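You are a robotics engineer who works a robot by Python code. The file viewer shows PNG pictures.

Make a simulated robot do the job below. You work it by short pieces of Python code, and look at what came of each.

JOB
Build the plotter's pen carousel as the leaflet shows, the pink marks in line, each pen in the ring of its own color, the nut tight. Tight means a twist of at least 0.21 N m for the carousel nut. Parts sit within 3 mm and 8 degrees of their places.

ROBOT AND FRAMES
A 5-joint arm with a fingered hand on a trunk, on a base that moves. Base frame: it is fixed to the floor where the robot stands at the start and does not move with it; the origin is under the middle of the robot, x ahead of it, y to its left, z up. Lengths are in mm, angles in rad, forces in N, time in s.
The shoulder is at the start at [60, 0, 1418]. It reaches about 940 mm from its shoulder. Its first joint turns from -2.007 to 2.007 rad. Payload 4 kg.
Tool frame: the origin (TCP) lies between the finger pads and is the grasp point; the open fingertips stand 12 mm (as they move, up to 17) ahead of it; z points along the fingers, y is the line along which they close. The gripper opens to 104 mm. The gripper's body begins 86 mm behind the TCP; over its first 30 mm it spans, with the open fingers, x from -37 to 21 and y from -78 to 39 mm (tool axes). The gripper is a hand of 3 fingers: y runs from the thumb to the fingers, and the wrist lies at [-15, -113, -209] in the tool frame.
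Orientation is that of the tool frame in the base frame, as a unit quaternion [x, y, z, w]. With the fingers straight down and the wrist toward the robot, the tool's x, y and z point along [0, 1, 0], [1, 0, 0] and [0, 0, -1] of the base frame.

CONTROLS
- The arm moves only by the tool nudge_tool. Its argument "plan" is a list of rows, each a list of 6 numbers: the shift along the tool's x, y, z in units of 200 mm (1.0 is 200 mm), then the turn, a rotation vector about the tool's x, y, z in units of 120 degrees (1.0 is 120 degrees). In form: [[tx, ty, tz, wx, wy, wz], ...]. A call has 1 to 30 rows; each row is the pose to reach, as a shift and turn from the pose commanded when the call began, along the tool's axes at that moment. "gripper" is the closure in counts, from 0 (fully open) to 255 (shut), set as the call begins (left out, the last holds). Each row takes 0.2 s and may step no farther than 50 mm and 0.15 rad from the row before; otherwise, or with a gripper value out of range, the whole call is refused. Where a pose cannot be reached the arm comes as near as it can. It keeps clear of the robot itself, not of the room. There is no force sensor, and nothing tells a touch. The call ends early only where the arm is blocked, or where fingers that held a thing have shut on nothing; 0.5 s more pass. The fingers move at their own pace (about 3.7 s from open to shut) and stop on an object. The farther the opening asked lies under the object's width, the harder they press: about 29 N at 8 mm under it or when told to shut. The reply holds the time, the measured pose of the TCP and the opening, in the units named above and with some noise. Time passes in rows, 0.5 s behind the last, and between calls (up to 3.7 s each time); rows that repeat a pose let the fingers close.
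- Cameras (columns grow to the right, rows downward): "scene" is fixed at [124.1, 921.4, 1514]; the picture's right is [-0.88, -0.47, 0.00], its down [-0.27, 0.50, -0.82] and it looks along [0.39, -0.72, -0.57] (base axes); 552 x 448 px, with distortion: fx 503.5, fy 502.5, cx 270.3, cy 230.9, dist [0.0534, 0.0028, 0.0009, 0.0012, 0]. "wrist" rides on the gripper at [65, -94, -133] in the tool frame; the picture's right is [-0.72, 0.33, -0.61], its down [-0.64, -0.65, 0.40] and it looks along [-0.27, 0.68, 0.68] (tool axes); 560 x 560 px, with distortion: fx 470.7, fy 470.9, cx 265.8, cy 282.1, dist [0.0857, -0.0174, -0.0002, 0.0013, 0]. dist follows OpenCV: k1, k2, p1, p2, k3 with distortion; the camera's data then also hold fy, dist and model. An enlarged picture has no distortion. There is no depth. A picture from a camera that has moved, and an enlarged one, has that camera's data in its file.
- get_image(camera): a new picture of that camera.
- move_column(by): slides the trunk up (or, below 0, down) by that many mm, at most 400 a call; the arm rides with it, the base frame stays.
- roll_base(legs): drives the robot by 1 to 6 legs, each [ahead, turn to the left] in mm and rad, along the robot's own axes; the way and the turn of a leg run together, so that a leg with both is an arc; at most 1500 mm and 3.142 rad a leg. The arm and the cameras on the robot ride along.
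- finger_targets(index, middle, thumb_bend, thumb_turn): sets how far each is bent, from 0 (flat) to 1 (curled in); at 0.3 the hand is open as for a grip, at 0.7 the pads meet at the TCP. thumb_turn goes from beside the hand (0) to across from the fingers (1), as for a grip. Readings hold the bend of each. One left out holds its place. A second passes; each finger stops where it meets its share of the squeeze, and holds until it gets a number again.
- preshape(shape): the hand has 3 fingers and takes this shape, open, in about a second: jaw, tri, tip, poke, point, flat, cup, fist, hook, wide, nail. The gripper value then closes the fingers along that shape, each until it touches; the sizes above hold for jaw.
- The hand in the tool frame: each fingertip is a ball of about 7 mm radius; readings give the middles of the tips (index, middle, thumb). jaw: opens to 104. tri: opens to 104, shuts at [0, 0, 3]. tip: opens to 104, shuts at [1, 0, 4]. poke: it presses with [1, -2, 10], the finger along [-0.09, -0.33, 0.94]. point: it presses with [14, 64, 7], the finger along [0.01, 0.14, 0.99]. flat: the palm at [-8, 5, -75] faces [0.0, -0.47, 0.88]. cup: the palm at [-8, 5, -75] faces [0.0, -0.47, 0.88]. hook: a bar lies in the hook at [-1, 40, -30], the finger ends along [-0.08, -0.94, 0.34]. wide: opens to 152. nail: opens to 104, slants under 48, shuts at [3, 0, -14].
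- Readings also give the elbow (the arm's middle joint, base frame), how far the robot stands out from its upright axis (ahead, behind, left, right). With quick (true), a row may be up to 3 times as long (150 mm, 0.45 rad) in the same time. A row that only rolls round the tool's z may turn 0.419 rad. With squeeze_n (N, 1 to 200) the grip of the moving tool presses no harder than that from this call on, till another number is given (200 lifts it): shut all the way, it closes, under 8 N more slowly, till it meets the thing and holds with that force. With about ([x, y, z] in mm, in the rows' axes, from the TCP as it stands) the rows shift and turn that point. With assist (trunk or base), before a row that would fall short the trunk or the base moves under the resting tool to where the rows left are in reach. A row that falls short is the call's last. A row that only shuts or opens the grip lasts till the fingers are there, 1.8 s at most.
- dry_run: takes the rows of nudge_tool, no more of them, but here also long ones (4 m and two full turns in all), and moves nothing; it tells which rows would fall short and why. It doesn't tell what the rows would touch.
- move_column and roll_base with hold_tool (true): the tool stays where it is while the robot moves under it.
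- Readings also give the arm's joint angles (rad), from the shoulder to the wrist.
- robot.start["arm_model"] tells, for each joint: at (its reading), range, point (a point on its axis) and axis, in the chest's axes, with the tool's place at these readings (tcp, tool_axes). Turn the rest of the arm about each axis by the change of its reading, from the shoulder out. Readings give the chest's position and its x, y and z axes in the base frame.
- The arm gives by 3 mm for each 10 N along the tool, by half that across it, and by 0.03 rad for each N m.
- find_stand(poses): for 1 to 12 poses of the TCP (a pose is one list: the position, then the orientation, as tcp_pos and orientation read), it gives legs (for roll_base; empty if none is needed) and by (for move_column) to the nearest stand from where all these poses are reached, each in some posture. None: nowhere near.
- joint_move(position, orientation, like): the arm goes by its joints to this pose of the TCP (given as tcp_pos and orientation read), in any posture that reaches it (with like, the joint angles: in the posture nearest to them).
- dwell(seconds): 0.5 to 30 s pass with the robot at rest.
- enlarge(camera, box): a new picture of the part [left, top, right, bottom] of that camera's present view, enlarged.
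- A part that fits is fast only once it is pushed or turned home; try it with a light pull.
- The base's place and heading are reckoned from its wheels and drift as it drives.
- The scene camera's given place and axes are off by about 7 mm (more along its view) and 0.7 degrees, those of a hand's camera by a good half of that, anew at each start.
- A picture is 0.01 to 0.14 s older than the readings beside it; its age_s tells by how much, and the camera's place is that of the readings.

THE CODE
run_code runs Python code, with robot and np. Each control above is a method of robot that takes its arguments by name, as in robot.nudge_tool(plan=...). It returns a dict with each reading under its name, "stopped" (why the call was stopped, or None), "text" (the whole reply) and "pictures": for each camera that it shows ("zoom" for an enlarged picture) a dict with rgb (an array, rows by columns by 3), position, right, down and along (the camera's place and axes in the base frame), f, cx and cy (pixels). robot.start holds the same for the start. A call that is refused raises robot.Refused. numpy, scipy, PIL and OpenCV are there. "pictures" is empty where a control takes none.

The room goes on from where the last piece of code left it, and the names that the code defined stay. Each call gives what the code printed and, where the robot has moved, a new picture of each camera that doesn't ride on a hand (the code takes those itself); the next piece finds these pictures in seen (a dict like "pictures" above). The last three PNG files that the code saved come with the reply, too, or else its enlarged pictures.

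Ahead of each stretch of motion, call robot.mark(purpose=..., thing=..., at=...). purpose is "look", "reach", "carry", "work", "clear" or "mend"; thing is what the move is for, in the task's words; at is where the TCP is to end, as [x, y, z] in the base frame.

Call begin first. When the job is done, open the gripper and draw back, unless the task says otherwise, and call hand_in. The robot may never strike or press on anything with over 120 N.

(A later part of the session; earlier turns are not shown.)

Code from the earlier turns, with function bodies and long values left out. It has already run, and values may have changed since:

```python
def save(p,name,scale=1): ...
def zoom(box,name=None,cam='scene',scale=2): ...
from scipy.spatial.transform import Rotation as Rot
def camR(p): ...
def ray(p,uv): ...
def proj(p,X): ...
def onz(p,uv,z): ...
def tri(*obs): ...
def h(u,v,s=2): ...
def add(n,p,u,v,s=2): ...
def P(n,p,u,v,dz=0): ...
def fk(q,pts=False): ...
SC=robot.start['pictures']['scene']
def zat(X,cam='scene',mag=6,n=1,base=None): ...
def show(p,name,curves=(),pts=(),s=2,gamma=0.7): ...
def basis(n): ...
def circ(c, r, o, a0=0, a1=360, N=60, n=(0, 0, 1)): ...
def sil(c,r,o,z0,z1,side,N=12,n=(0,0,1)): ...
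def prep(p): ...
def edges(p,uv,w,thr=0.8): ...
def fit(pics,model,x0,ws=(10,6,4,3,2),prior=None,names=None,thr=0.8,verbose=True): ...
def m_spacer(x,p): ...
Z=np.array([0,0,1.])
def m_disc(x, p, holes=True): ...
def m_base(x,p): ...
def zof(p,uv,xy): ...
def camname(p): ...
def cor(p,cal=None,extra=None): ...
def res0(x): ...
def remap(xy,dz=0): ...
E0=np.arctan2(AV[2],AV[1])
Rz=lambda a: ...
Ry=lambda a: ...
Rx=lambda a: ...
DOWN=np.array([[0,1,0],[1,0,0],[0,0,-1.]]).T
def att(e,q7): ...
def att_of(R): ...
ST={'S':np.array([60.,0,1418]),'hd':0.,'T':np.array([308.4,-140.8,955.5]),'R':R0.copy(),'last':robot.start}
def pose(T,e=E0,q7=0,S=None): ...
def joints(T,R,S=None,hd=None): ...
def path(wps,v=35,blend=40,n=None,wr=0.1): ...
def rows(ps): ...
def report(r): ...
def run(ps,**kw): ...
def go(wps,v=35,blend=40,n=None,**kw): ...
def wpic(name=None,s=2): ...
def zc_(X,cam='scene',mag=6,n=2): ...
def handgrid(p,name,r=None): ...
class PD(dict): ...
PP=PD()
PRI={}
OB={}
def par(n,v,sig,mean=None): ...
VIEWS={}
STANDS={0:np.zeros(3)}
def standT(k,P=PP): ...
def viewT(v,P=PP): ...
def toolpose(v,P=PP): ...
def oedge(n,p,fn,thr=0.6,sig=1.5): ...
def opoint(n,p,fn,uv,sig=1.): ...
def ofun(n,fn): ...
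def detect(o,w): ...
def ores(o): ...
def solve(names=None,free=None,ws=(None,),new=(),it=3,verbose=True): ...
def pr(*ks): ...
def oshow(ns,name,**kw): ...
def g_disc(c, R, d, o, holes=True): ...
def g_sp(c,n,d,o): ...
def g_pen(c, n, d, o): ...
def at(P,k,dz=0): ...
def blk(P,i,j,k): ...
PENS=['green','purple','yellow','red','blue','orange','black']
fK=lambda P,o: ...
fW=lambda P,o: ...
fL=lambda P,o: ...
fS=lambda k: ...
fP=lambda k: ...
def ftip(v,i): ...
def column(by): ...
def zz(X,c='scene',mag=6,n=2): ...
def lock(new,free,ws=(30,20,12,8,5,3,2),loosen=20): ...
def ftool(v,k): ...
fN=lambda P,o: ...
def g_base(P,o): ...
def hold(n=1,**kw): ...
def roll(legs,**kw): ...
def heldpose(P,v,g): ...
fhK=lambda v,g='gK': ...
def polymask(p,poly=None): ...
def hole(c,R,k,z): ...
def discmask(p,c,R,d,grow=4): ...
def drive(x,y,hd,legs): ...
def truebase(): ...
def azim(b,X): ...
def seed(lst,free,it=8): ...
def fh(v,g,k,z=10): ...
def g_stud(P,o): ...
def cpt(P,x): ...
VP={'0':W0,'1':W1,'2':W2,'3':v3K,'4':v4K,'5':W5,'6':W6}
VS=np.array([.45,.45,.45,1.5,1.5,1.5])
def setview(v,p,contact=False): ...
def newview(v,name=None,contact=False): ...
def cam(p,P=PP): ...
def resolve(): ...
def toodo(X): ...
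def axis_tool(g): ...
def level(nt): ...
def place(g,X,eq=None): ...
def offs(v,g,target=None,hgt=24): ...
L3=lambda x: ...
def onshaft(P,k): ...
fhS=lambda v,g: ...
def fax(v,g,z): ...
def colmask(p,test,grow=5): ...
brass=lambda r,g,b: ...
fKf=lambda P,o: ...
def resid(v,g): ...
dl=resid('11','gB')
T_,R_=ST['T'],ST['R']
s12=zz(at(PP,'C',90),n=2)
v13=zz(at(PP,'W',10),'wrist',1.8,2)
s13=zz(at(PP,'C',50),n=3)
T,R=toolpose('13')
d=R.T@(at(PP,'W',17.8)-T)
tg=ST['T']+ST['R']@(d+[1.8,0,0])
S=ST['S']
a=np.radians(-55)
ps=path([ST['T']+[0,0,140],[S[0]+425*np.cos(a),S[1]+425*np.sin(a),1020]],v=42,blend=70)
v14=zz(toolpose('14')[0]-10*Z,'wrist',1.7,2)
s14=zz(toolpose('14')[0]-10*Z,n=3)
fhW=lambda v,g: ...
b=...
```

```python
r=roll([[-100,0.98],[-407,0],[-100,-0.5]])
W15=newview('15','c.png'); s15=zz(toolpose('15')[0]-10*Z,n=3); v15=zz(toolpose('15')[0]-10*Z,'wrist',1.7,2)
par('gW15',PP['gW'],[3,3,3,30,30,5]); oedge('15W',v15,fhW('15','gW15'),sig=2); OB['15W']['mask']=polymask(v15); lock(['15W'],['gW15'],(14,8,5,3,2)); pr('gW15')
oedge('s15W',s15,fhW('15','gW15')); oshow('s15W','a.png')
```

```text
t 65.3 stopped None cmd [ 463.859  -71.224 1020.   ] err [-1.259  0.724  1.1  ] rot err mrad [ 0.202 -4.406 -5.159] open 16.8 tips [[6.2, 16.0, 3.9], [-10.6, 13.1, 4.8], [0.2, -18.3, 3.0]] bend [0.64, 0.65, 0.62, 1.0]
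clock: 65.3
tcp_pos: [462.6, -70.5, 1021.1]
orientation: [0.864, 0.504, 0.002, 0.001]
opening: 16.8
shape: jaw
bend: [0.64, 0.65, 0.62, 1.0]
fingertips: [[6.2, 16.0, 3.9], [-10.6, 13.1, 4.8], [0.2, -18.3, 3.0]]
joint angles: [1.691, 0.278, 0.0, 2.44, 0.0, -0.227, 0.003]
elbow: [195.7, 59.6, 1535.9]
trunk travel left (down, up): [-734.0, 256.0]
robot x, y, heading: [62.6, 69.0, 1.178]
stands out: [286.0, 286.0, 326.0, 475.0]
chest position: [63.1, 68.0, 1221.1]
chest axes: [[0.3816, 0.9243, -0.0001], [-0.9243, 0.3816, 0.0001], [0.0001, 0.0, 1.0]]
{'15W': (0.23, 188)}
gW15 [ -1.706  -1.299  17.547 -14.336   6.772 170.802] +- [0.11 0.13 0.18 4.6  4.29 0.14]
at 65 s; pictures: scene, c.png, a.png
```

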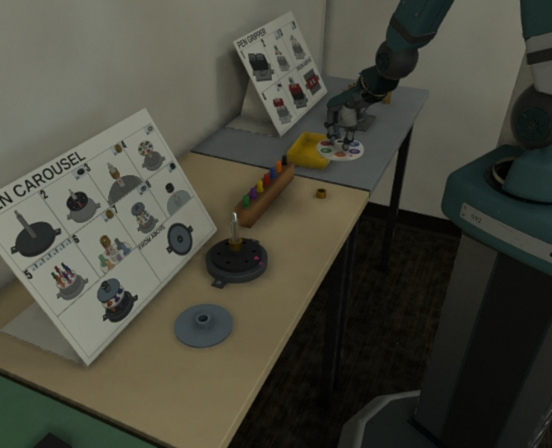

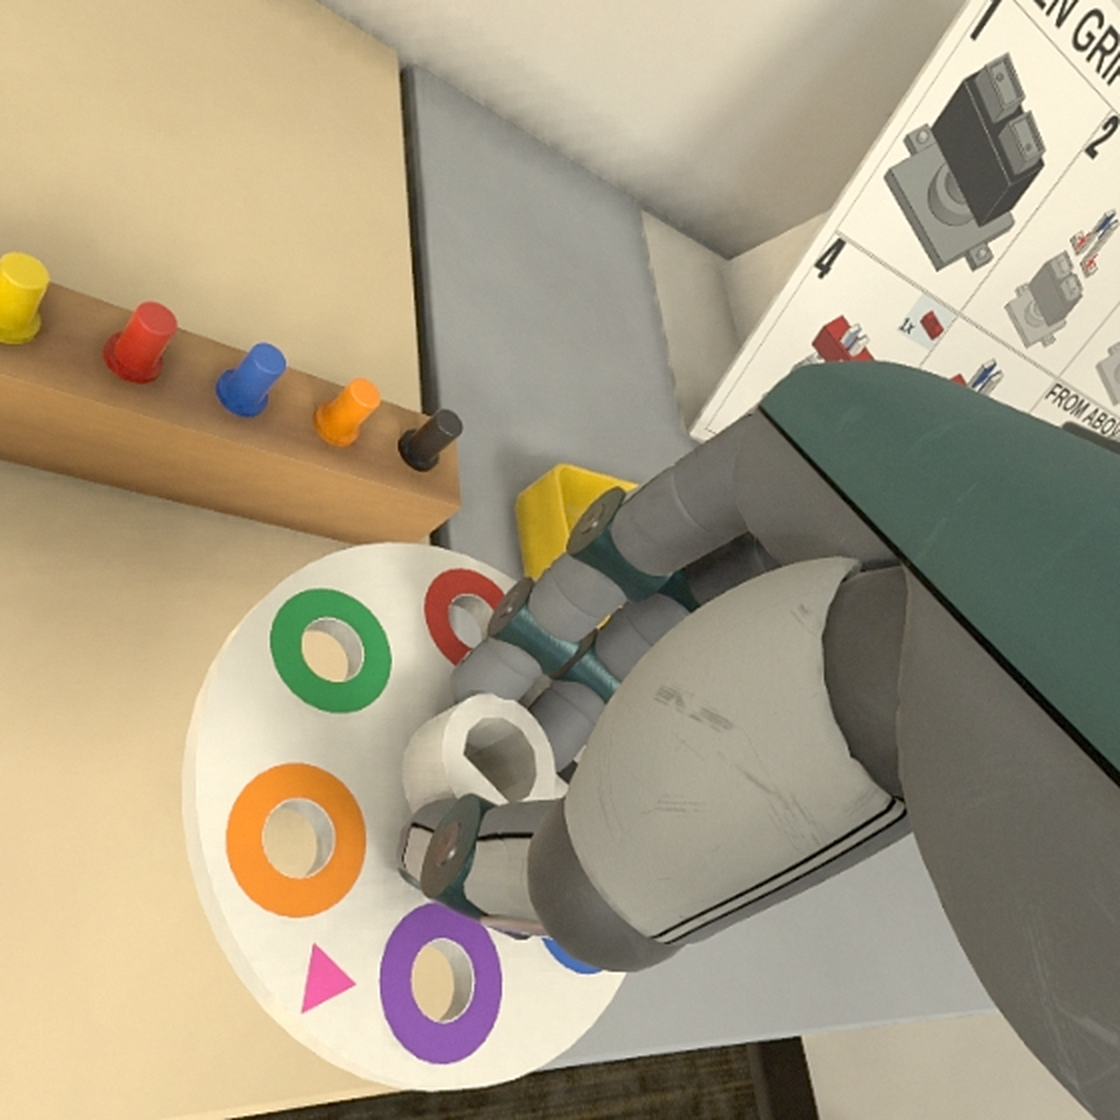

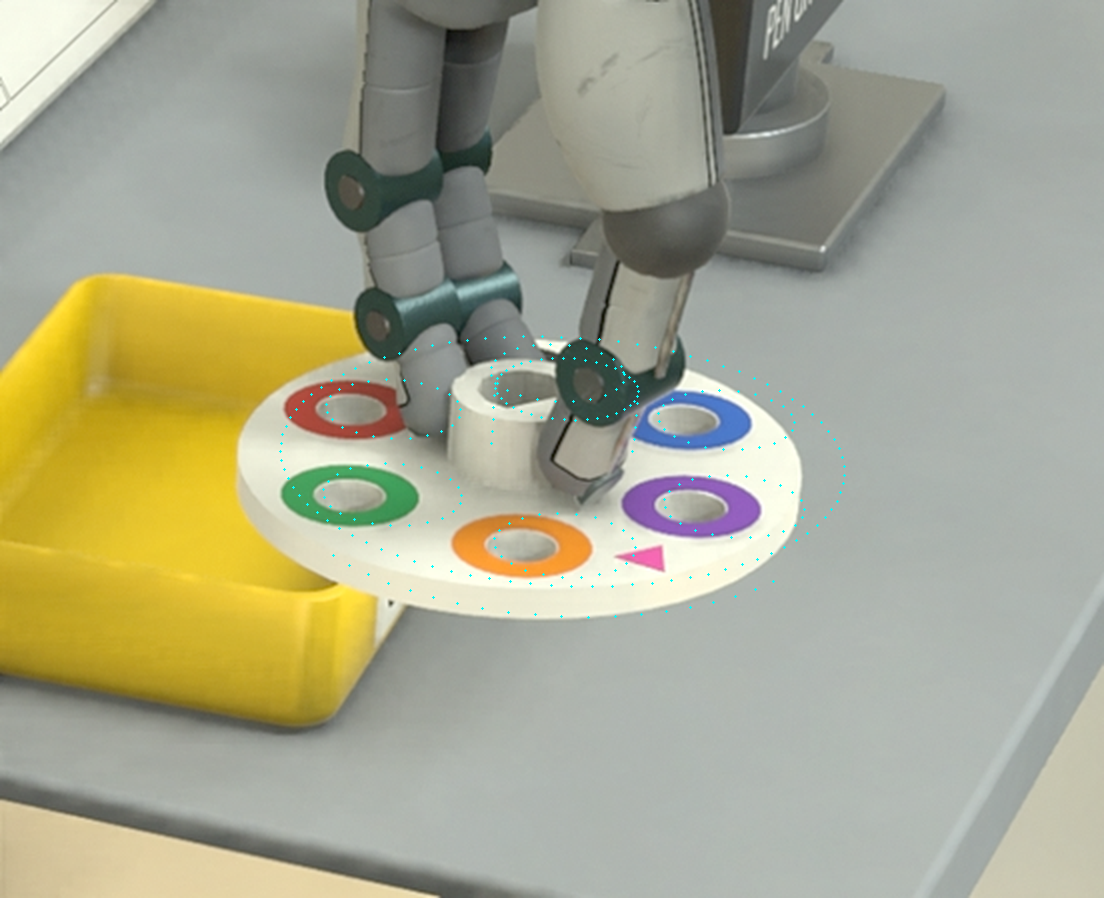

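```python
RING={'purple':0,'blue':1,'black':2,'red':3,'green':4,'orange':5}
ptop=lambda k:(lambda P:at(P,'p'+k,P['blk'][5]+P['dP'][0]))
seed([(s15,fh('15','gW15',0,6),(691,506)),(s15,fh('15','gW15',4,6),(350,495)),(W15,ptop('red'),(155,320)),(W15,ptop('black'),(446,423))],['stand3'])
v15P=zz([632,-60,905],'wrist',2.6,2); n15=['s15W']
for k in PENS[3:]: oedge('15'+k,v15P,fP(k),sig=2); n15.append('15'+k)
lock(n15,['stand3','v15'],(8,5,3,2),1); solve(); pr('stand3','v15','wrist')
print(truebase(),azim(truebase(),PP['C'][:2]),'need',-176.2+360-PP['gW15'][5])
tg=place('gW15',at(PP,'C',131)); Rs,_=standT(3); Rm=Rs@pose(tg[:3],*tg[3:])@DOWN.T@Rot.from_rotvec([PP['gW15'][3]/1000,PP['gW15'][4]/1000,0]).as_matrix()@Rz(np.radians(PP['gW15'][5])); print(tg,np.degrees(np.arctan2(Rm[1,0],Rm[0,0])))
```

```text
seed [-0.141 -0.27  -0.227 -0.557 -0.023 -0.756  1.164 -0.634]
{'s15W': (0.25, 288), '15red': (0.02, 90), '15blue': (0.01, 90), '15orange': (0.02, 90), '15black': (0.02, 90)}
{}
stand3 [ 3.645  8.343 16.863] +- [0.63 1.3  2.27]
v15 [ 0.004  0.001 -0.314 -0.523  0.07  -0.007] +- [0.45 0.45 0.25 1.21 0.85 1.5 ]
wrist [ 3.534 -2.87  -7.629 -6.099  4.735 -0.066] +- [0.39 0.4  0.59 0.87 0.78 0.85]
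(np.float64(66.74504516561491), np.float64(76.34309375213412), np.float64(1.1961218482907847)) (np.float64(10.884803482490977), np.float64(488.3901042196182)) need 12.949078571945506
[564.703 223.332 998.772   0.919   0.024] -179.3036170855532
at 65 s; pictures: 277_zoom.png, 278_zoom.png
```

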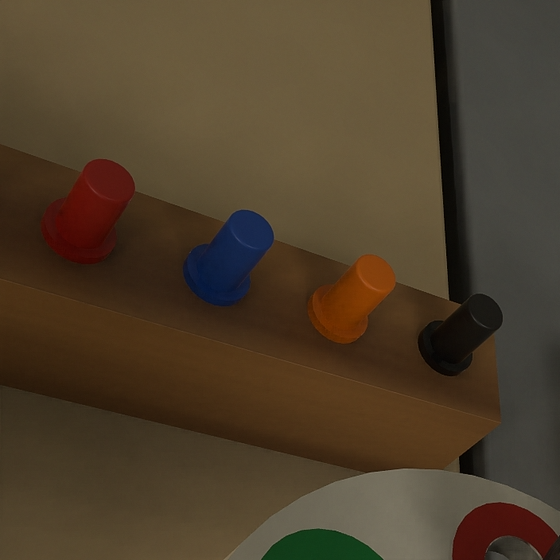

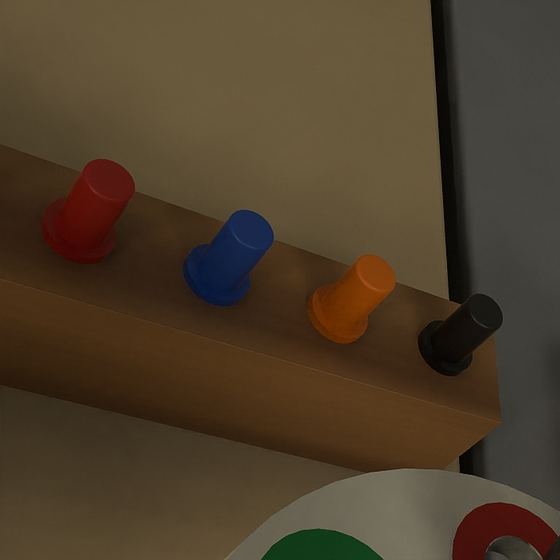

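```python
def roll2(legs):
    R,t=standT(ST['stand']); r=roll(legs); k=ST['stand']; c=STANDS[k]; d=R@c+t-c; par('stand%d'%k,[d[0],d[1],1000*np.arctan2(R[1,0],R[0,0])],[20,20,30]); return r
r=roll2([[-28,0]])
tg=place('gW15',at(PP,'C',131)); go([tg+[0,0,22,0,0],tg],v=40,blend=25)
W16=newview('16','c.png'); s16=zz(at(PP,'C',125),n=3); v16=zz(toolpose('16')[0]-10*Z,'wrist',1.7,2); v16C=zz(at(PP,'C',25),'wrist',2,3)
par('gW16',PP['gW15'],[3,3,3,30,30,5]); oedge('16W',v16,fhW('16','gW16'),sig=2); OB['16W']['mask']=polymask(v16); lock(['16W'],['gW16'],(14,8,5,3,2)); pr('gW16')
oedge('s16W',s16,fhW('16','gW16')); lock(['s16W'],['stand4'],(12,8,5,3,2)); 
oedge('16Kf',v16C,fKf,.4,2); OB['16Kf']['mask']=discmask(v16C,*heldpose(PP,'16','gW16'),PP['dW']); lock(['s16W','16Kf'],['stand4','v16'],(8,5,3,2),1)
pr('stand4','v16'); offs('16','gW16',hgt=20); oshow('s16W','a.png'); oshow('16Kf','b.png')
```

```text
t 66.7 stopped None cmd [ 453.115  -96.55  1020.   ] err [-0.715  0.15   1.3  ] rot err mrad [ 0.202 -4.406 -4.843] open 16.6 tips [[6.2, 16.0, 3.9], [-12.2, 13.8, 3.9], [0.2, -18.3, 3.0]] bend [0.64, 0.65, 0.62, 1.0]
clock: 66.7
tcp_pos: [452.4, -96.4, 1021.3]
orientation: [0.864, 0.504, 0.002, 0.001]
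opening: 16.6
shape: jaw
bend: [0.64, 0.65, 0.62, 1.0]
fingertips: [[6.2, 16.0, 3.9], [-12.2, 13.8, 3.9], [0.2, -18.3, 3.0]]
joint angles: [1.691, 0.278, 0.0, 2.44, 0.0, -0.227, 0.003]
elbow: [187.8, 35.8, 1537.1]
trunk travel left (down, up): [-734.0, 256.0]
robot x, y, heading: [53.2, 42.4, 1.179]
stands out: [286.0, 286.0, 326.0, 475.0]
chest position: [52.4, 42.8, 1220.9]
chest axes: [[0.3819, 0.9242, 0.0003], [-0.9242, 0.3819, 0.0001], [-0.0001, -0.0003, 1.0]]
t 69.3 stopped None cmd [564.622 223.363 998.772] err [1.278 0.237 2.428] rot err mrad [-0.92  -3.728 -0.84 ] open 15.9 tips [[6.9, 15.1, 4.0], [-11.3, 14.4, 4.4], [0.2, -18.3, 3.0]] bend [0.64, 0.65, 0.62, 1.0]
{'16W': (0.24, 187)}
gW16 [ -1.795  -1.118  17.669 -19.148   2.841 172.553] +- [0.11 0.13 0.18 4.72 4.23 0.15]
{'s16W': (0.26, 284)}
{'s16W': (0.26, 285), '16Kf': (0.02, 141)}
stand4 [ 5.506  6.143 20.233] +- [0.65 1.32 2.44]
v16 [ 0.001 -0.001  0.466 -0.615  0.853  0.016] +- [0.45 0.45 0.11 0.91 0.71 1.5 ]
bottom [  1.366   0.074 132.607] top [  1.253   0.165 152.606] axis [-0.006  0.005  1.   ] yaw 1.8736111986098365
at 69 s; pictures: scene, c.png, a.png, b.png
```

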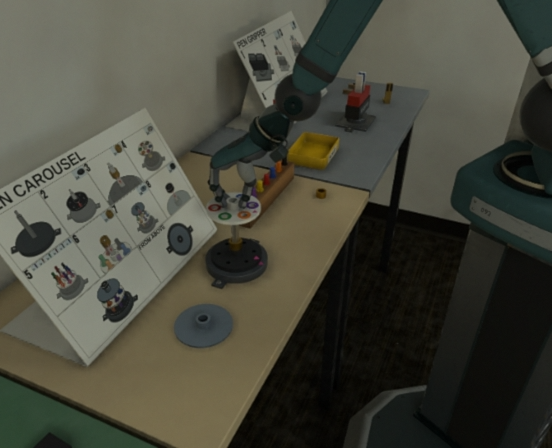

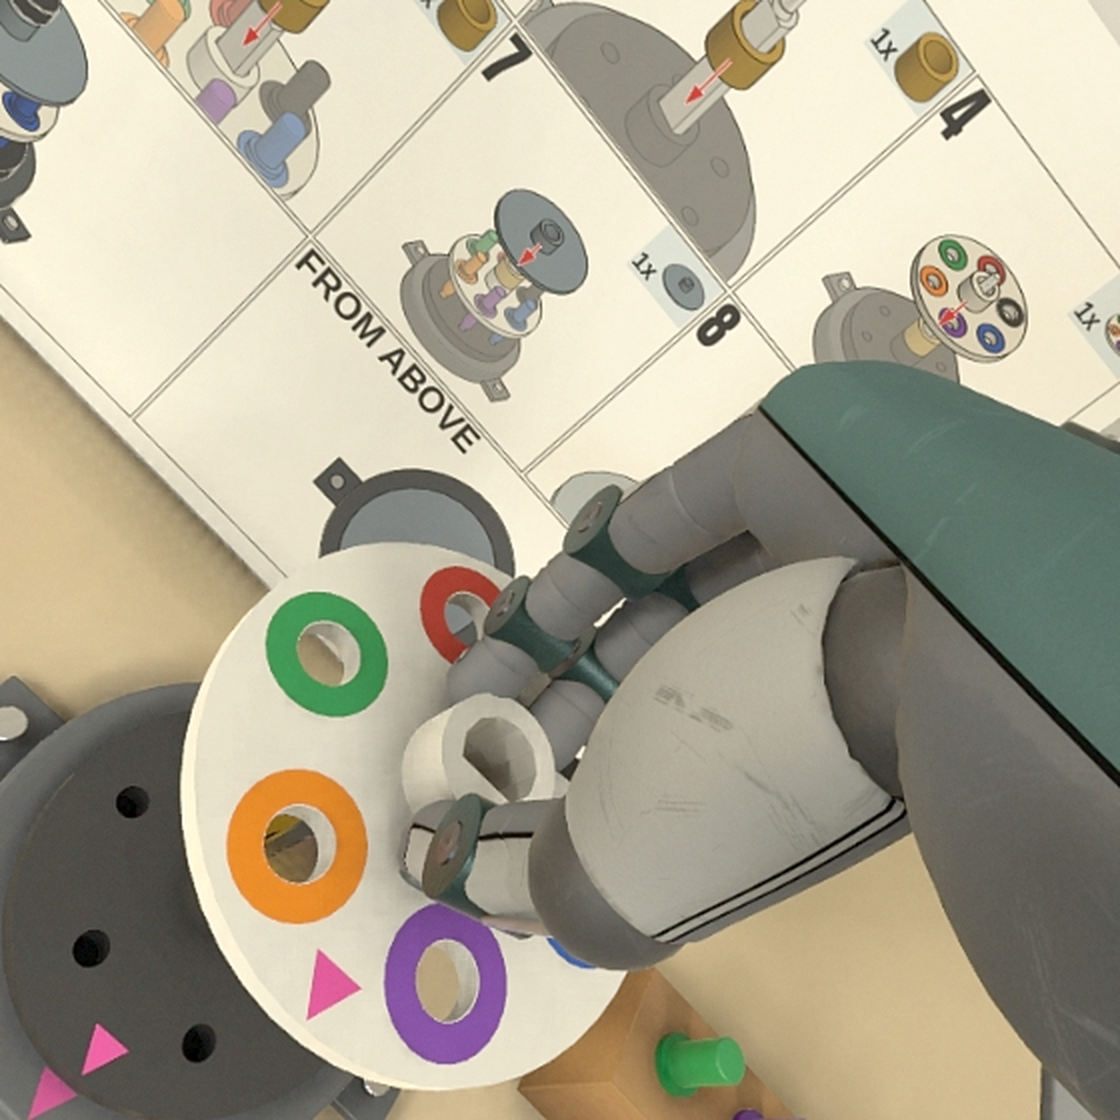

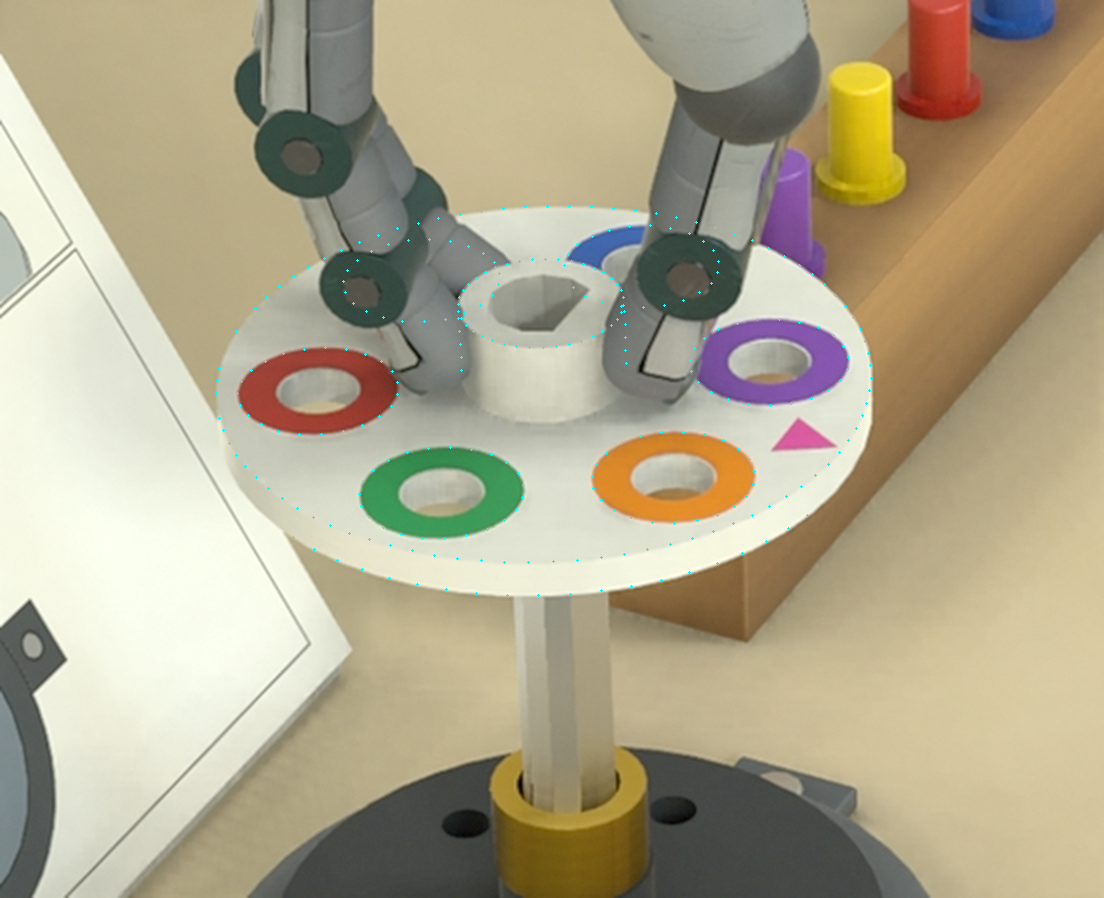

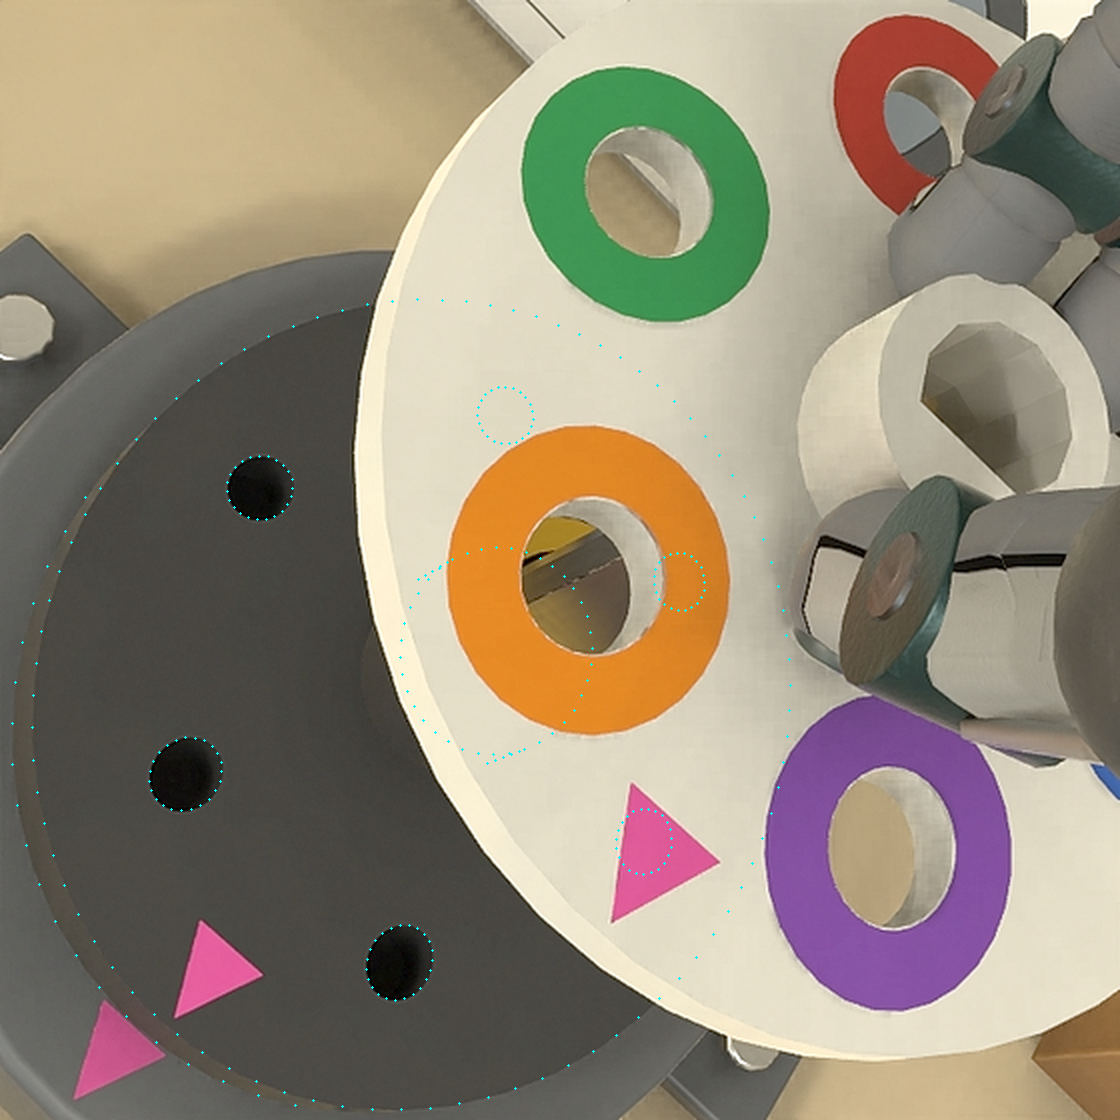

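```python
par('sz',0.,3)
def standT(k,P=PP):
    if k==0: return np.eye(3),np.zeros(3)
    s=P['stand%d'%k]; R=Rz(s[2]/1000); c=STANDS[k]; return R,c-R@c+[s[0],s[1],P['sz'][0] if k>=3 else 0]
PRI['v13']=(np.array([0,0,1.,0,0,0]),VS*1.5)
solve(it=4); pr('sz','stand4','C','Kf','wrist'); offs('16','gW16',hgt=20)
def multi(*segs):
    T_,R_=ST['T'],ST['R']; ps=[]
    for wps,kw in segs:
        ps+=path(wps,**kw); ST['T'],ST['R']=ps[-1]
    ST['T'],ST['R']=T_,R_; return ps
dl=resid('16','gW16'); print(dl)
a=place('gW16',at(PP,'C',128)-dl); b=place('gW16',at(PP,'C',95)-dl); c=place('gW16',at(PP,'C',58.6)-dl)
run(multi(([a,c],dict(v=10,blend=2))))
W17=newview('17','c.png',contact=True); s17=zz(at(PP,'C',60),n=3)
par('Wf',[0,0,58.5,0,0,-175.5],[.7,.7,10,30,30,10]); fWf=lambda P,o:g_disc(*onshaft(P,'Wf'),P['dW'],o); oedge('sWf',s17,fWf); lock(['sWf'],['Wf'],(8,5,3,2)); pr('Wf'); oshow('sWf','a.png')
```

```text
{}
sz [0.142] +- [0.4]
stand4 [ 5.611  5.927 20.402] +- [0.81 1.66 3.  ]
C [ 564.935  238.352 -176.626] +- [0.56 0.62 0.3 ]
Kf [   0.042   -0.257   18.034    0.099    1.075 -175.765] +- [0.22 0.32 0.25 1.68 1.84 0.12]
wrist [ 3.51  -2.911 -7.636 -6.397  4.8    0.075] +- [0.38 0.39 0.58 0.87 0.77 0.87]
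bottom [  1.452  -0.054 132.465] top [  1.341   0.047 152.464] axis [-0.006  0.005  1.   ] yaw 1.798431002184742
[0.597 0.317 1.408]
t 71.6 stopped None cmd [563.254 223.365 924.911] err [ 0.246 -1.165  1.089] rot err mrad [ 1.654 -5.577 -4.154] open 16.0 tips [[6.4, 15.9, 3.6], [-11.3, 14.4, 4.4], [-0.9, -18.0, 3.1]] bend [0.64, 0.64, 0.62, 1.0]
{'sWf': (0.25, 280)}
Wf [  -0.61    -0.34    59.178    3.395    3.82  -175.908] +- [0.34 0.52 0.45 2.06 2.21 0.18]
at 72 s; pictures: scene, c.png, a.png
```

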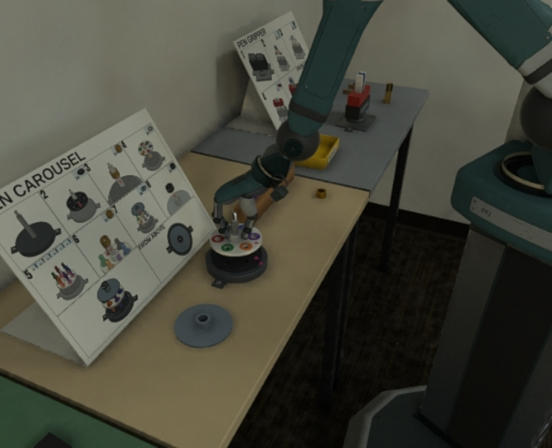

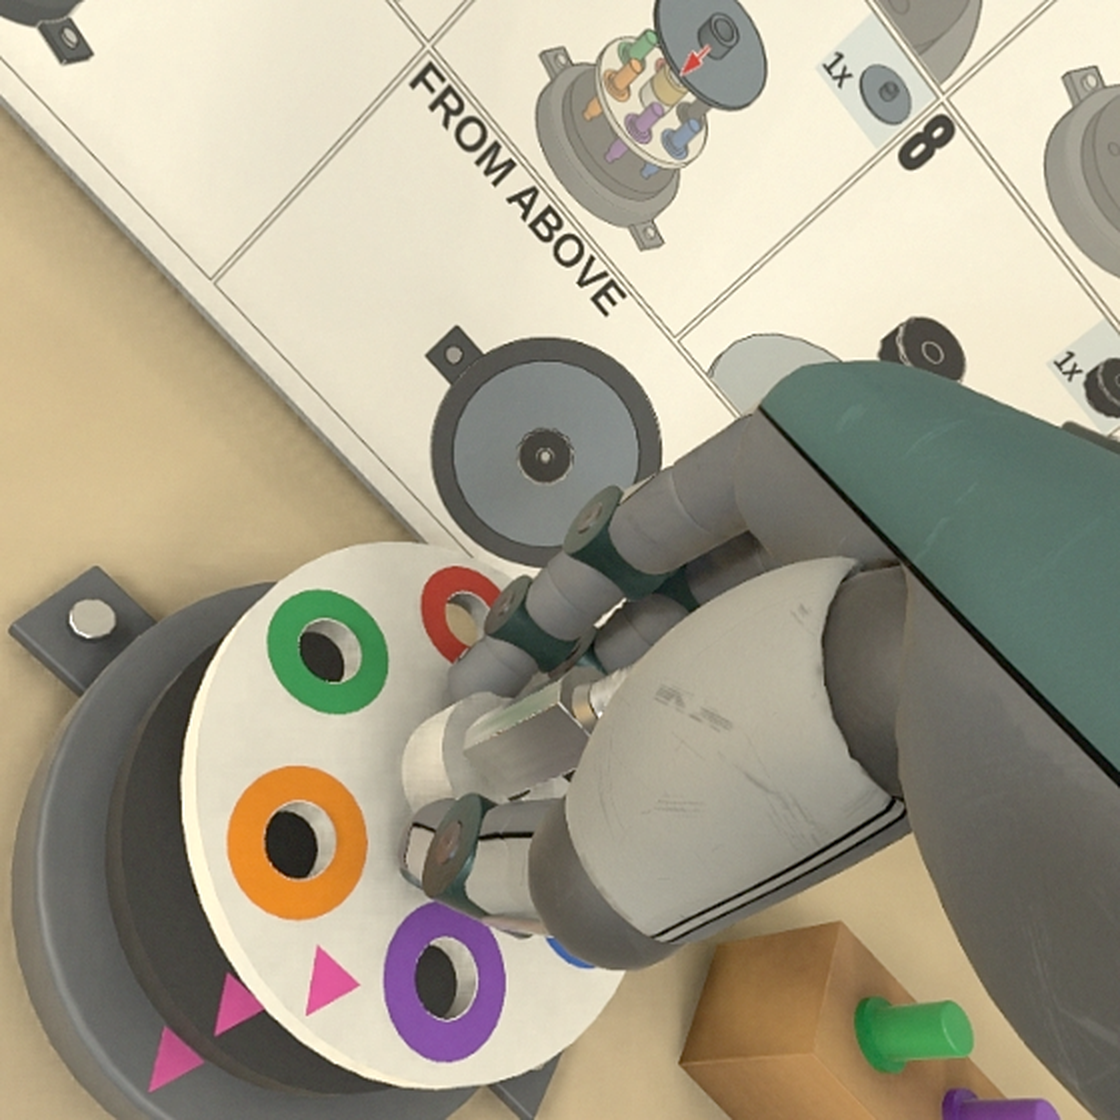

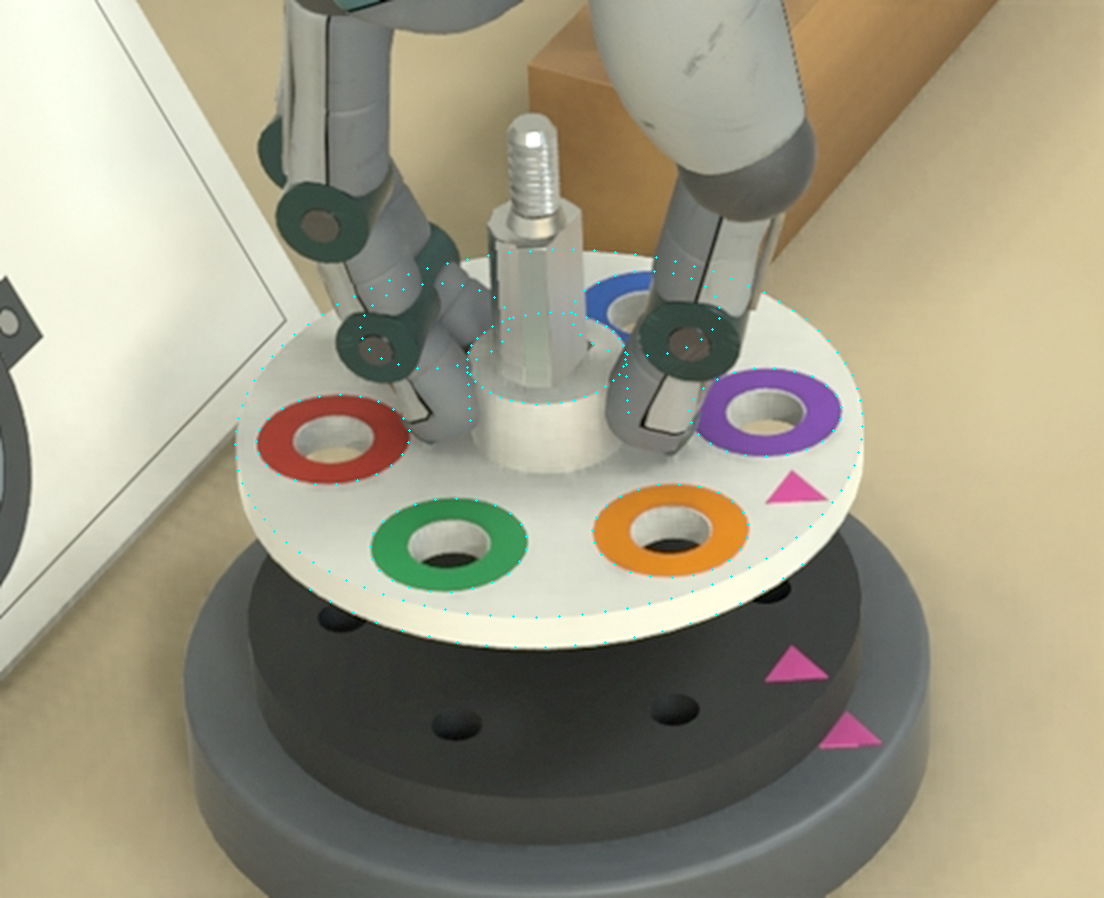

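```python
OB.pop('sWf')
robot.mark(purpose='clear',thing='white disc with the colored rings',at=L3(ST['T']+[0,0,75]))
hold(1,gripper=140)
tg=place([1,0,0],at(PP,'ppurple',68),eq=(E0,0))
robot.mark(purpose='reach',thing='purple pen',at=L3(tg))
ps=path([ST['T']+[0,0,88],[590,135,1000,E0,0]],v=40,blend=22); print(np.array([p[0] for p in ps])); run(ps)
r=robot.preshape(shape='tip'); report(r)
W18=newview('18','c.png'); s18=zz(toolpose('18')[0]+35*Z,n=3); 
def handgrid(p,name,v):
    T,R=toolpose(v); p=cam(p); r=VIEWS[v]['r']
    cur=[proj(p,T+np.array([[0,y,z] for z in range(-140,21,2)])@R.T) for y in (-50,0,50)]+[proj(p,T+np.array([[0,y,z] for y in range(-100,81,2)])@R.T) for z in (-100,-50,0)]
    show(p,name,cur,proj(p,T+np.array(r['fingertips'])@R.T))
handgrid(s18,'a.png','18')
s18C=zz(at(PP,'C',55),n=4); oedge('sWf',s18C,fWf); ofun('seatW',lambda P:(P['Wf'][2]-P['Kf'][2]-40)/.15); lock(['sWf','seatW'],['Wf'],(8,5,3,2)); pr('Wf'); oedge('tmp',s18C,fKf); oshow(['sWf','tmp'],'b.png'); OB.pop('tmp');
```

```text
t 72.8 stopped None cmd [563.254 223.365 924.911] err [ 0.146 -1.265  0.989] rot err mrad [ 1.381 -2.763 -4.125] open 45.9 tips [[6.5, 31.2, 3.8], [-10.9, 31.5, 4.1], [0.0, -31.5, 2.3]] bend [0.52, 0.52, 0.53, 1.0]
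[[ 563.254  223.365  934.272]
 [ 563.254  223.365  957.005]
 [ 563.278  223.288  993.109]
 [ 570.629  199.001 1009.351]
 [ 580.884  165.118 1004.4  ]
 [ 587.341  143.784 1001.283]
 [ 590.     135.    1000.   ]]
t 74.6 stopped None cmd [ 590.  135. 1000.] err [ 0.8 -0.3  1.1] rot err mrad [ 2.889 -2.766 -6.715] open 46.1 tips [[6.8, 30.5, 3.4], [-10.9, 31.5, 4.1], [0.5, -30.9, 3.0]] bend [0.52, 0.52, 0.53, 1.0]
t 75.5 stopped None cmd [ 590.  135. 1000.] err [ 0.8 -0.8  1.2] rot err mrad [ 2.889 -2.766 -3.887] open 90.9 tips [[1.0, 58.2, 2.3], [-8.6, -3.1, -45.2], [-0.2, -58.9, 2.1]] bend [0.32, 0.91, 0.34, 0.98]
{'sWf': (0.24, 289), 'seatW': (0.08, 1)}
Wf [  -0.606   -0.139   58.022    0.125    1.28  -175.712] +- [0.12 0.18 0.14 1.71 1.95 0.16]
at 76 s; pictures: scene, c.png, a.png, b.png
```

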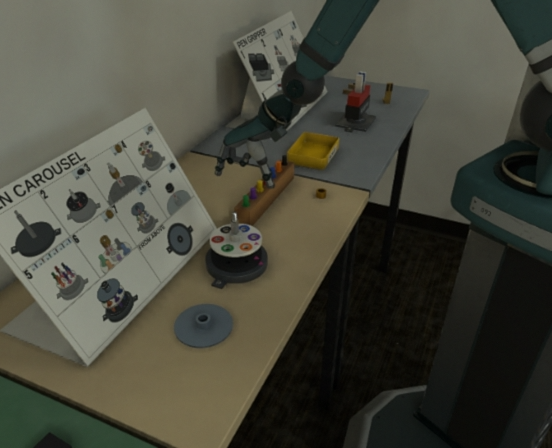

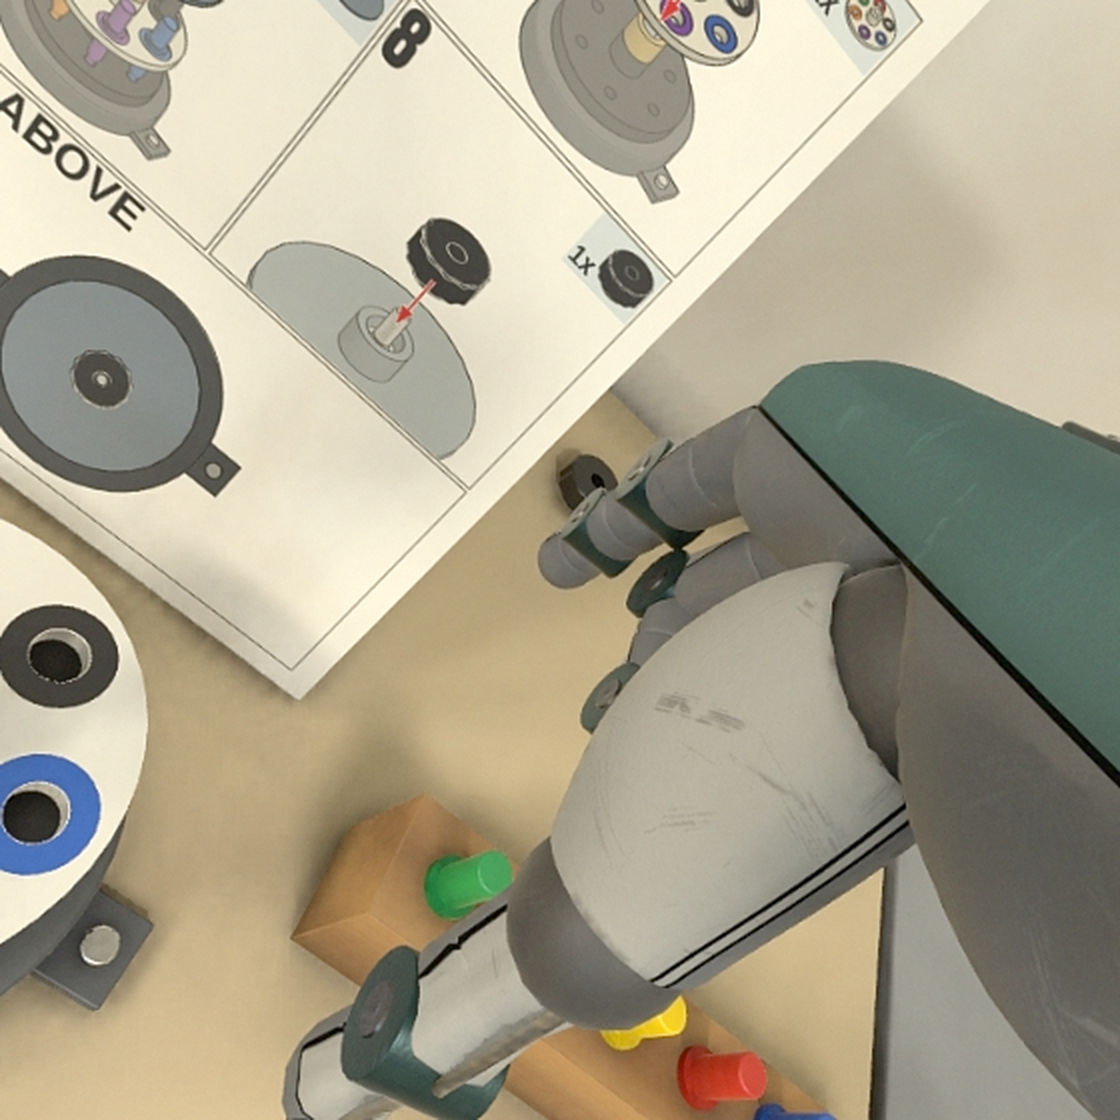

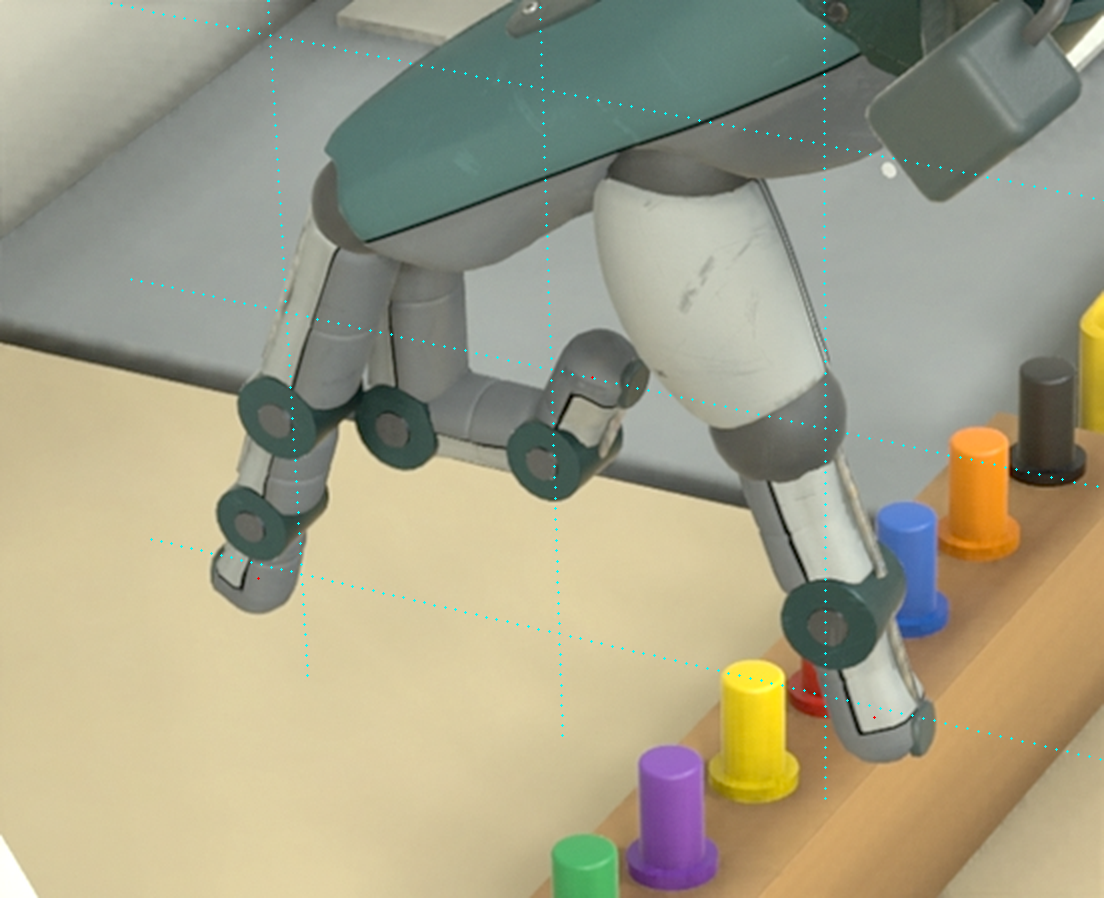

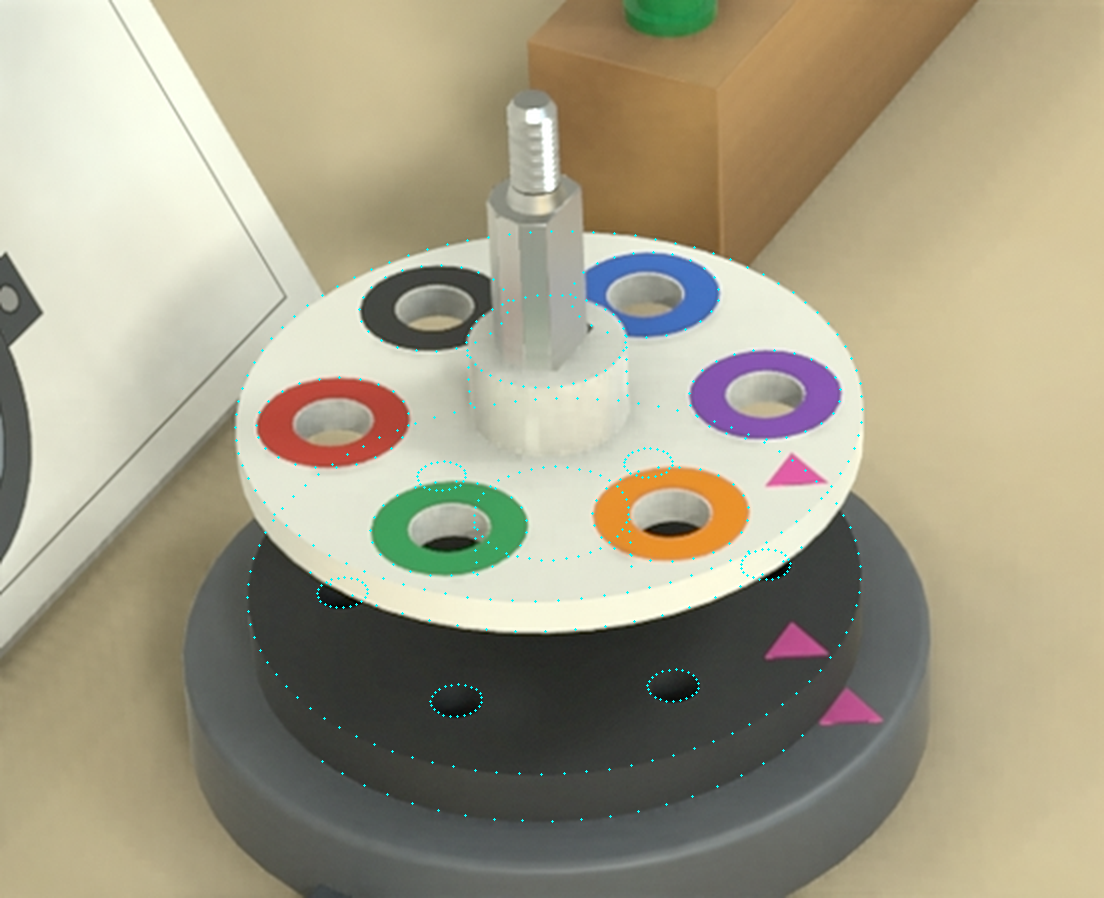

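```python
def tt(v,ps,a,b):
    X,e=tri((cam(ps),h(*a)),(cam(VP[v]),h(*b))); T,R=toolpose(v); return R.T@(X-T),round(e[0],1)
for n,a,b in [('iPIP',(272,420),(641,465)),('iDIP',(249,525),(580,512)),('mPIP',(392,430),(654,583)),('mDIP',(541,464),(606,690)),('tIP',(826,626),(372,1012)),('tMCP',(780,415),(602,905))]: print('18',n,tt('18',s18,a,b))
for n,a,b in [('iPIP',(320,227),(591,516)),('iDIP',(375,351),(507,601)),('tIP',(688,343),(446,845)),('tMCP',(746,155),(622,875))]: print('17',n,tt('17',s17,a,b))
pr('hDIP','hPIP','hIP')
q=cam(W18)
print('leaflet', onz(q,h(300,699),850), tri((cam(SC),(146.5,108.5)),(cam(SC),(146.5,108.5)))[0] if 0 else '')
Rtab=Rz(np.radians(3.17)); c0=onz(q,h(300,699),850); o,d=ray(cam(SC),(146.5,108.5)); n=Rtab[:,1]; top=o+d*((c0-o)@n)/(d@n); print(top); o,d=ray(q,h(990,0)); print(o+d*((c0-o)@n)/(d@n))
```

```text
18 iPIP (array([ 14.251,  45.993, -38.273]), np.float64(0.9))
18 iDIP (array([ 10.348,  53.747, -13.829]), np.float64(0.0))
18 mPIP (array([ -2.111,  32.164, -31.184]), np.float64(0.4))
18 mDIP (array([  0.366,   2.439, -32.236]), np.float64(0.2))
18 tIP (array([  9.922, -55.237, -19.501]), np.float64(0.5))
18 tMCP (array([  3.4  , -43.056, -52.742]), np.float64(0.4))
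17 iPIP (array([ 16.957,  31.332, -33.625]), np.float64(0.3))
17 iDIP (array([14.671, 23.811, -9.348]), np.float64(0.2))
17 tIP (array([  8.337, -28.624, -16.744]), np.float64(0.6))
17 tMCP (array([ -1.041, -35.093, -48.844]), np.float64(0.1))
hDIP [ 13.607  43.059 -10.368] +- 0
hPIP [ 15.929  44.503 -35.716] +- 0
hIP [  8.03  -44.958 -17.644] +- 0
leaflet [665.739 160.339 850.   ] 
[ 810.222  168.341 1112.951]
[ 812.476  168.466 1100.03 ]
at 76 s; pictures: none, as the robot has not moved
```

```python
def tilt_eq(th,pit=0):
    nt=Rx(np.radians(pit))@Ry(np.radians(th))@np.array([0,0,-1.]); return tuple(level(nt))   # th>0: hand leans left
def handpts(op=0):
    ch=[[(1,12.7+op,4,7),(3.3,21.5+op*.9,-8.5,7.7),(6.3,30.5+op*.5,-33.5,8.3),(10,33,-70,9)],[(0,-13.5-op,3,7.8),(0,-24-op*.8,-16.5,8.5),(0,-33-op*.2,-48,11),(3,-27,-85,14)],[(-12,34,-70,9),(-10,32,-31,8.3),(-8,2.4,-32,7.7),(-8.6,-3,-45,7)]]
    return np.concatenate([np.linspace(a,b,12) for c in ch for a,b in zip(c,c[1:])])
def cyl_d(X,c,r,z0,z1):
    dr=np.hypot(X[:,0]-c[0],X[:,1]-c[1])-r; dz=np.maximum(X[:,2]-c[2]-z1,c[2]+z0-X[:,2]); return np.where((dr<0)&(dz<0),np.maximum(dr,dz),np.hypot(np.maximum(dr,0),np.maximum(dz,0)))
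def ringpos(k,dz=0): return hole(*onshaft(PP,'Wf'),RING[k],6+dz)
def truepose(tg):
    Rs,ts=standT(ST['stand']); return Rs@tg[:3]+ts,Rs@pose(tg[:3],*tg[3:])
def clear(k,th,pit=0,dz=0,others=(),op=0):
    T,R=truepose(place([.5,0,3.5],ringpos(k,17.5+dz),tilt_eq(th,pit))); H=handpts(op); X=T+H[:,:3]@R.T; c=at(PP,'C')
    d=np.minimum.reduce([cyl_d(X,c,8,0,107),cyl_d(X,c,4,0,126),cyl_d(X,c,13,0,78)])-H[:,3]
    return d.min(),min([99]+[(cyl_d(X,ringpos(o),6.2,0,24)-H[:,3]).min() for o in others])
ORDER=['purple','orange','green','red','black','blue']
ths=np.arange(-30,36,5); print('     ',ths)
for i,k in enumerate(ORDER):
    print(k,np.round([min(clear(k,t)[0],clear(k,t,op=5)[0]) for t in ths],1)); print('    nb',np.round([clear(k,t,others=ORDER[:i],op=5)[1] for t in ths],1))
for pit in (-15,-10,10,15): print('red pitch',pit,np.round([min(clear('red',t,pit)[0],clear('red',t,pit,op=3)[0]) for t in ths],1))
for dz in (5,10,15,20): print('red dz',dz,np.round([min(clear('red',t,0,dz)[0],clear('red',t,0,dz,op=3)[0]) for t in ths],1))
print(tilt_eq(15),att(*tilt_eq(15)),tilt_eq(0,10))
```

```text
[-30 -25 -20 -15 -10  -5   0   5  10  15  20  25  30  35]
purple [10.7  9.3  7.8  6.2  4.4 -0.3 -6.  -9.9 -8.4 -8.2 -5.4  0.1  0.7  1.3]
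    nb [99 99 99 99 99 99 99 99 99 99 99 99 99 99]
orange [ -7.5  -9.2  -9.7  -5.9 -12.   -6.3   1.7   7.9  11.   12.9  14.4  15.6  16.6  17.4]
    nb [11.  13.9 17.  20.2 23.2 24.5 22.4 20.1 17.9 15.8 13.9 12.3 10.9  9.7]
green [-7.8 -4.2  0.   4.1  7.9 11.5 14.6 13.  11.4  9.4  7.6  6.   4.7  3.6]
    nb [ 7.7  7.1  6.3  5.2  4.   2.6  1.4  0.3 -0.4 -0.7 -1.  -1.  -1.2 -1.5]
red [ -2.4  -3.   -3.5  -3.5  -3.2  -3.5  -4.8  -6.1  -7.4  -8.6  -9.7 -10.8 -11.8 -12.8]
    nb [ 1.2  2.2  3.4  4.8  6.5  8.3 10.3 12.3 14.3 16.  17.4 18.6 19.6 20.3]
black [-3.  -2.  -1.5 -0.7  0.6  2.2  4.1  6.2  6.9  7.5  7.8  7.7  8.2  4. ]
    nb [18.2 19.6 21.2 21.9 22.3 22.7 23.1 21.7 18.1 14.1 10.2  6.4  2.9 -0.1]
blue [ 11.6  12.9  14.1  15.4  16.9  18.1  16.6  15.   12.3   6.7   0.7  -4.2  -8.5 -11.8]
    nb [-0.3  0.6  1.7  3.   4.5  5.2  1.8 -0.8 -2.  -1.7 -0.2  2.   4.3  5.9]
red pitch -15 [-3.9 -2.4 -0.4  1.6  3.1  2.4  0.8 -0.5 -1.5 -2.3 -3.2 -4.6 -5.9 -7.8]
red pitch -10 [-4.  -3.4 -2.2 -0.7  0.3  0.3 -0.9 -2.1 -3.3 -4.3 -5.4 -6.4 -7.9 -9.5]
red pitch 10 [ -3.4  -3.8  -4.1  -4.3  -4.8  -5.4  -6.   -6.8  -7.6  -8.5  -9.5 -10.4 -11.2 -11.9]
red pitch 15 [ -2.9  -3.4  -4.   -4.5  -5.   -5.5  -6.   -6.6  -7.6  -8.5  -9.5 -10.4 -11.3 -12. ]
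red dz 5 [ -1.9  -2.5  -2.5  -2.4  -2.2  -2.1  -3.2  -4.4  -5.6  -6.6  -7.5  -8.3  -9.2 -10.2]
red dz 10 [-1.3 -1.4 -1.3 -1.  -1.  -1.2 -2.  -3.1 -4.2 -5.1 -5.9 -6.8 -7.7 -8.4]
red dz 15 [-0.1  0.1  0.3  0.4  0.4 -0.3 -1.  -1.9 -2.8 -3.9 -4.9 -5.8 -6.7 -7.6]
red dz 20 [ 1.6  1.9  2.1  2.1  1.6  0.9 -0.2 -1.2 -2.4 -3.5 -4.5 -5.5 -6.7 -7.6]
(np.float64(0.8811514746953373), np.float64(-0.41891829364410454)) [[-0.314  0.946  0.084]
 [ 0.914  0.325 -0.245]
 [-0.259  0.    -0.966]] (np.float64(0.7505454990327554), np.float64(1.0039636618279116e-23))
at 76 s; pictures: none, as the robot has not moved
```

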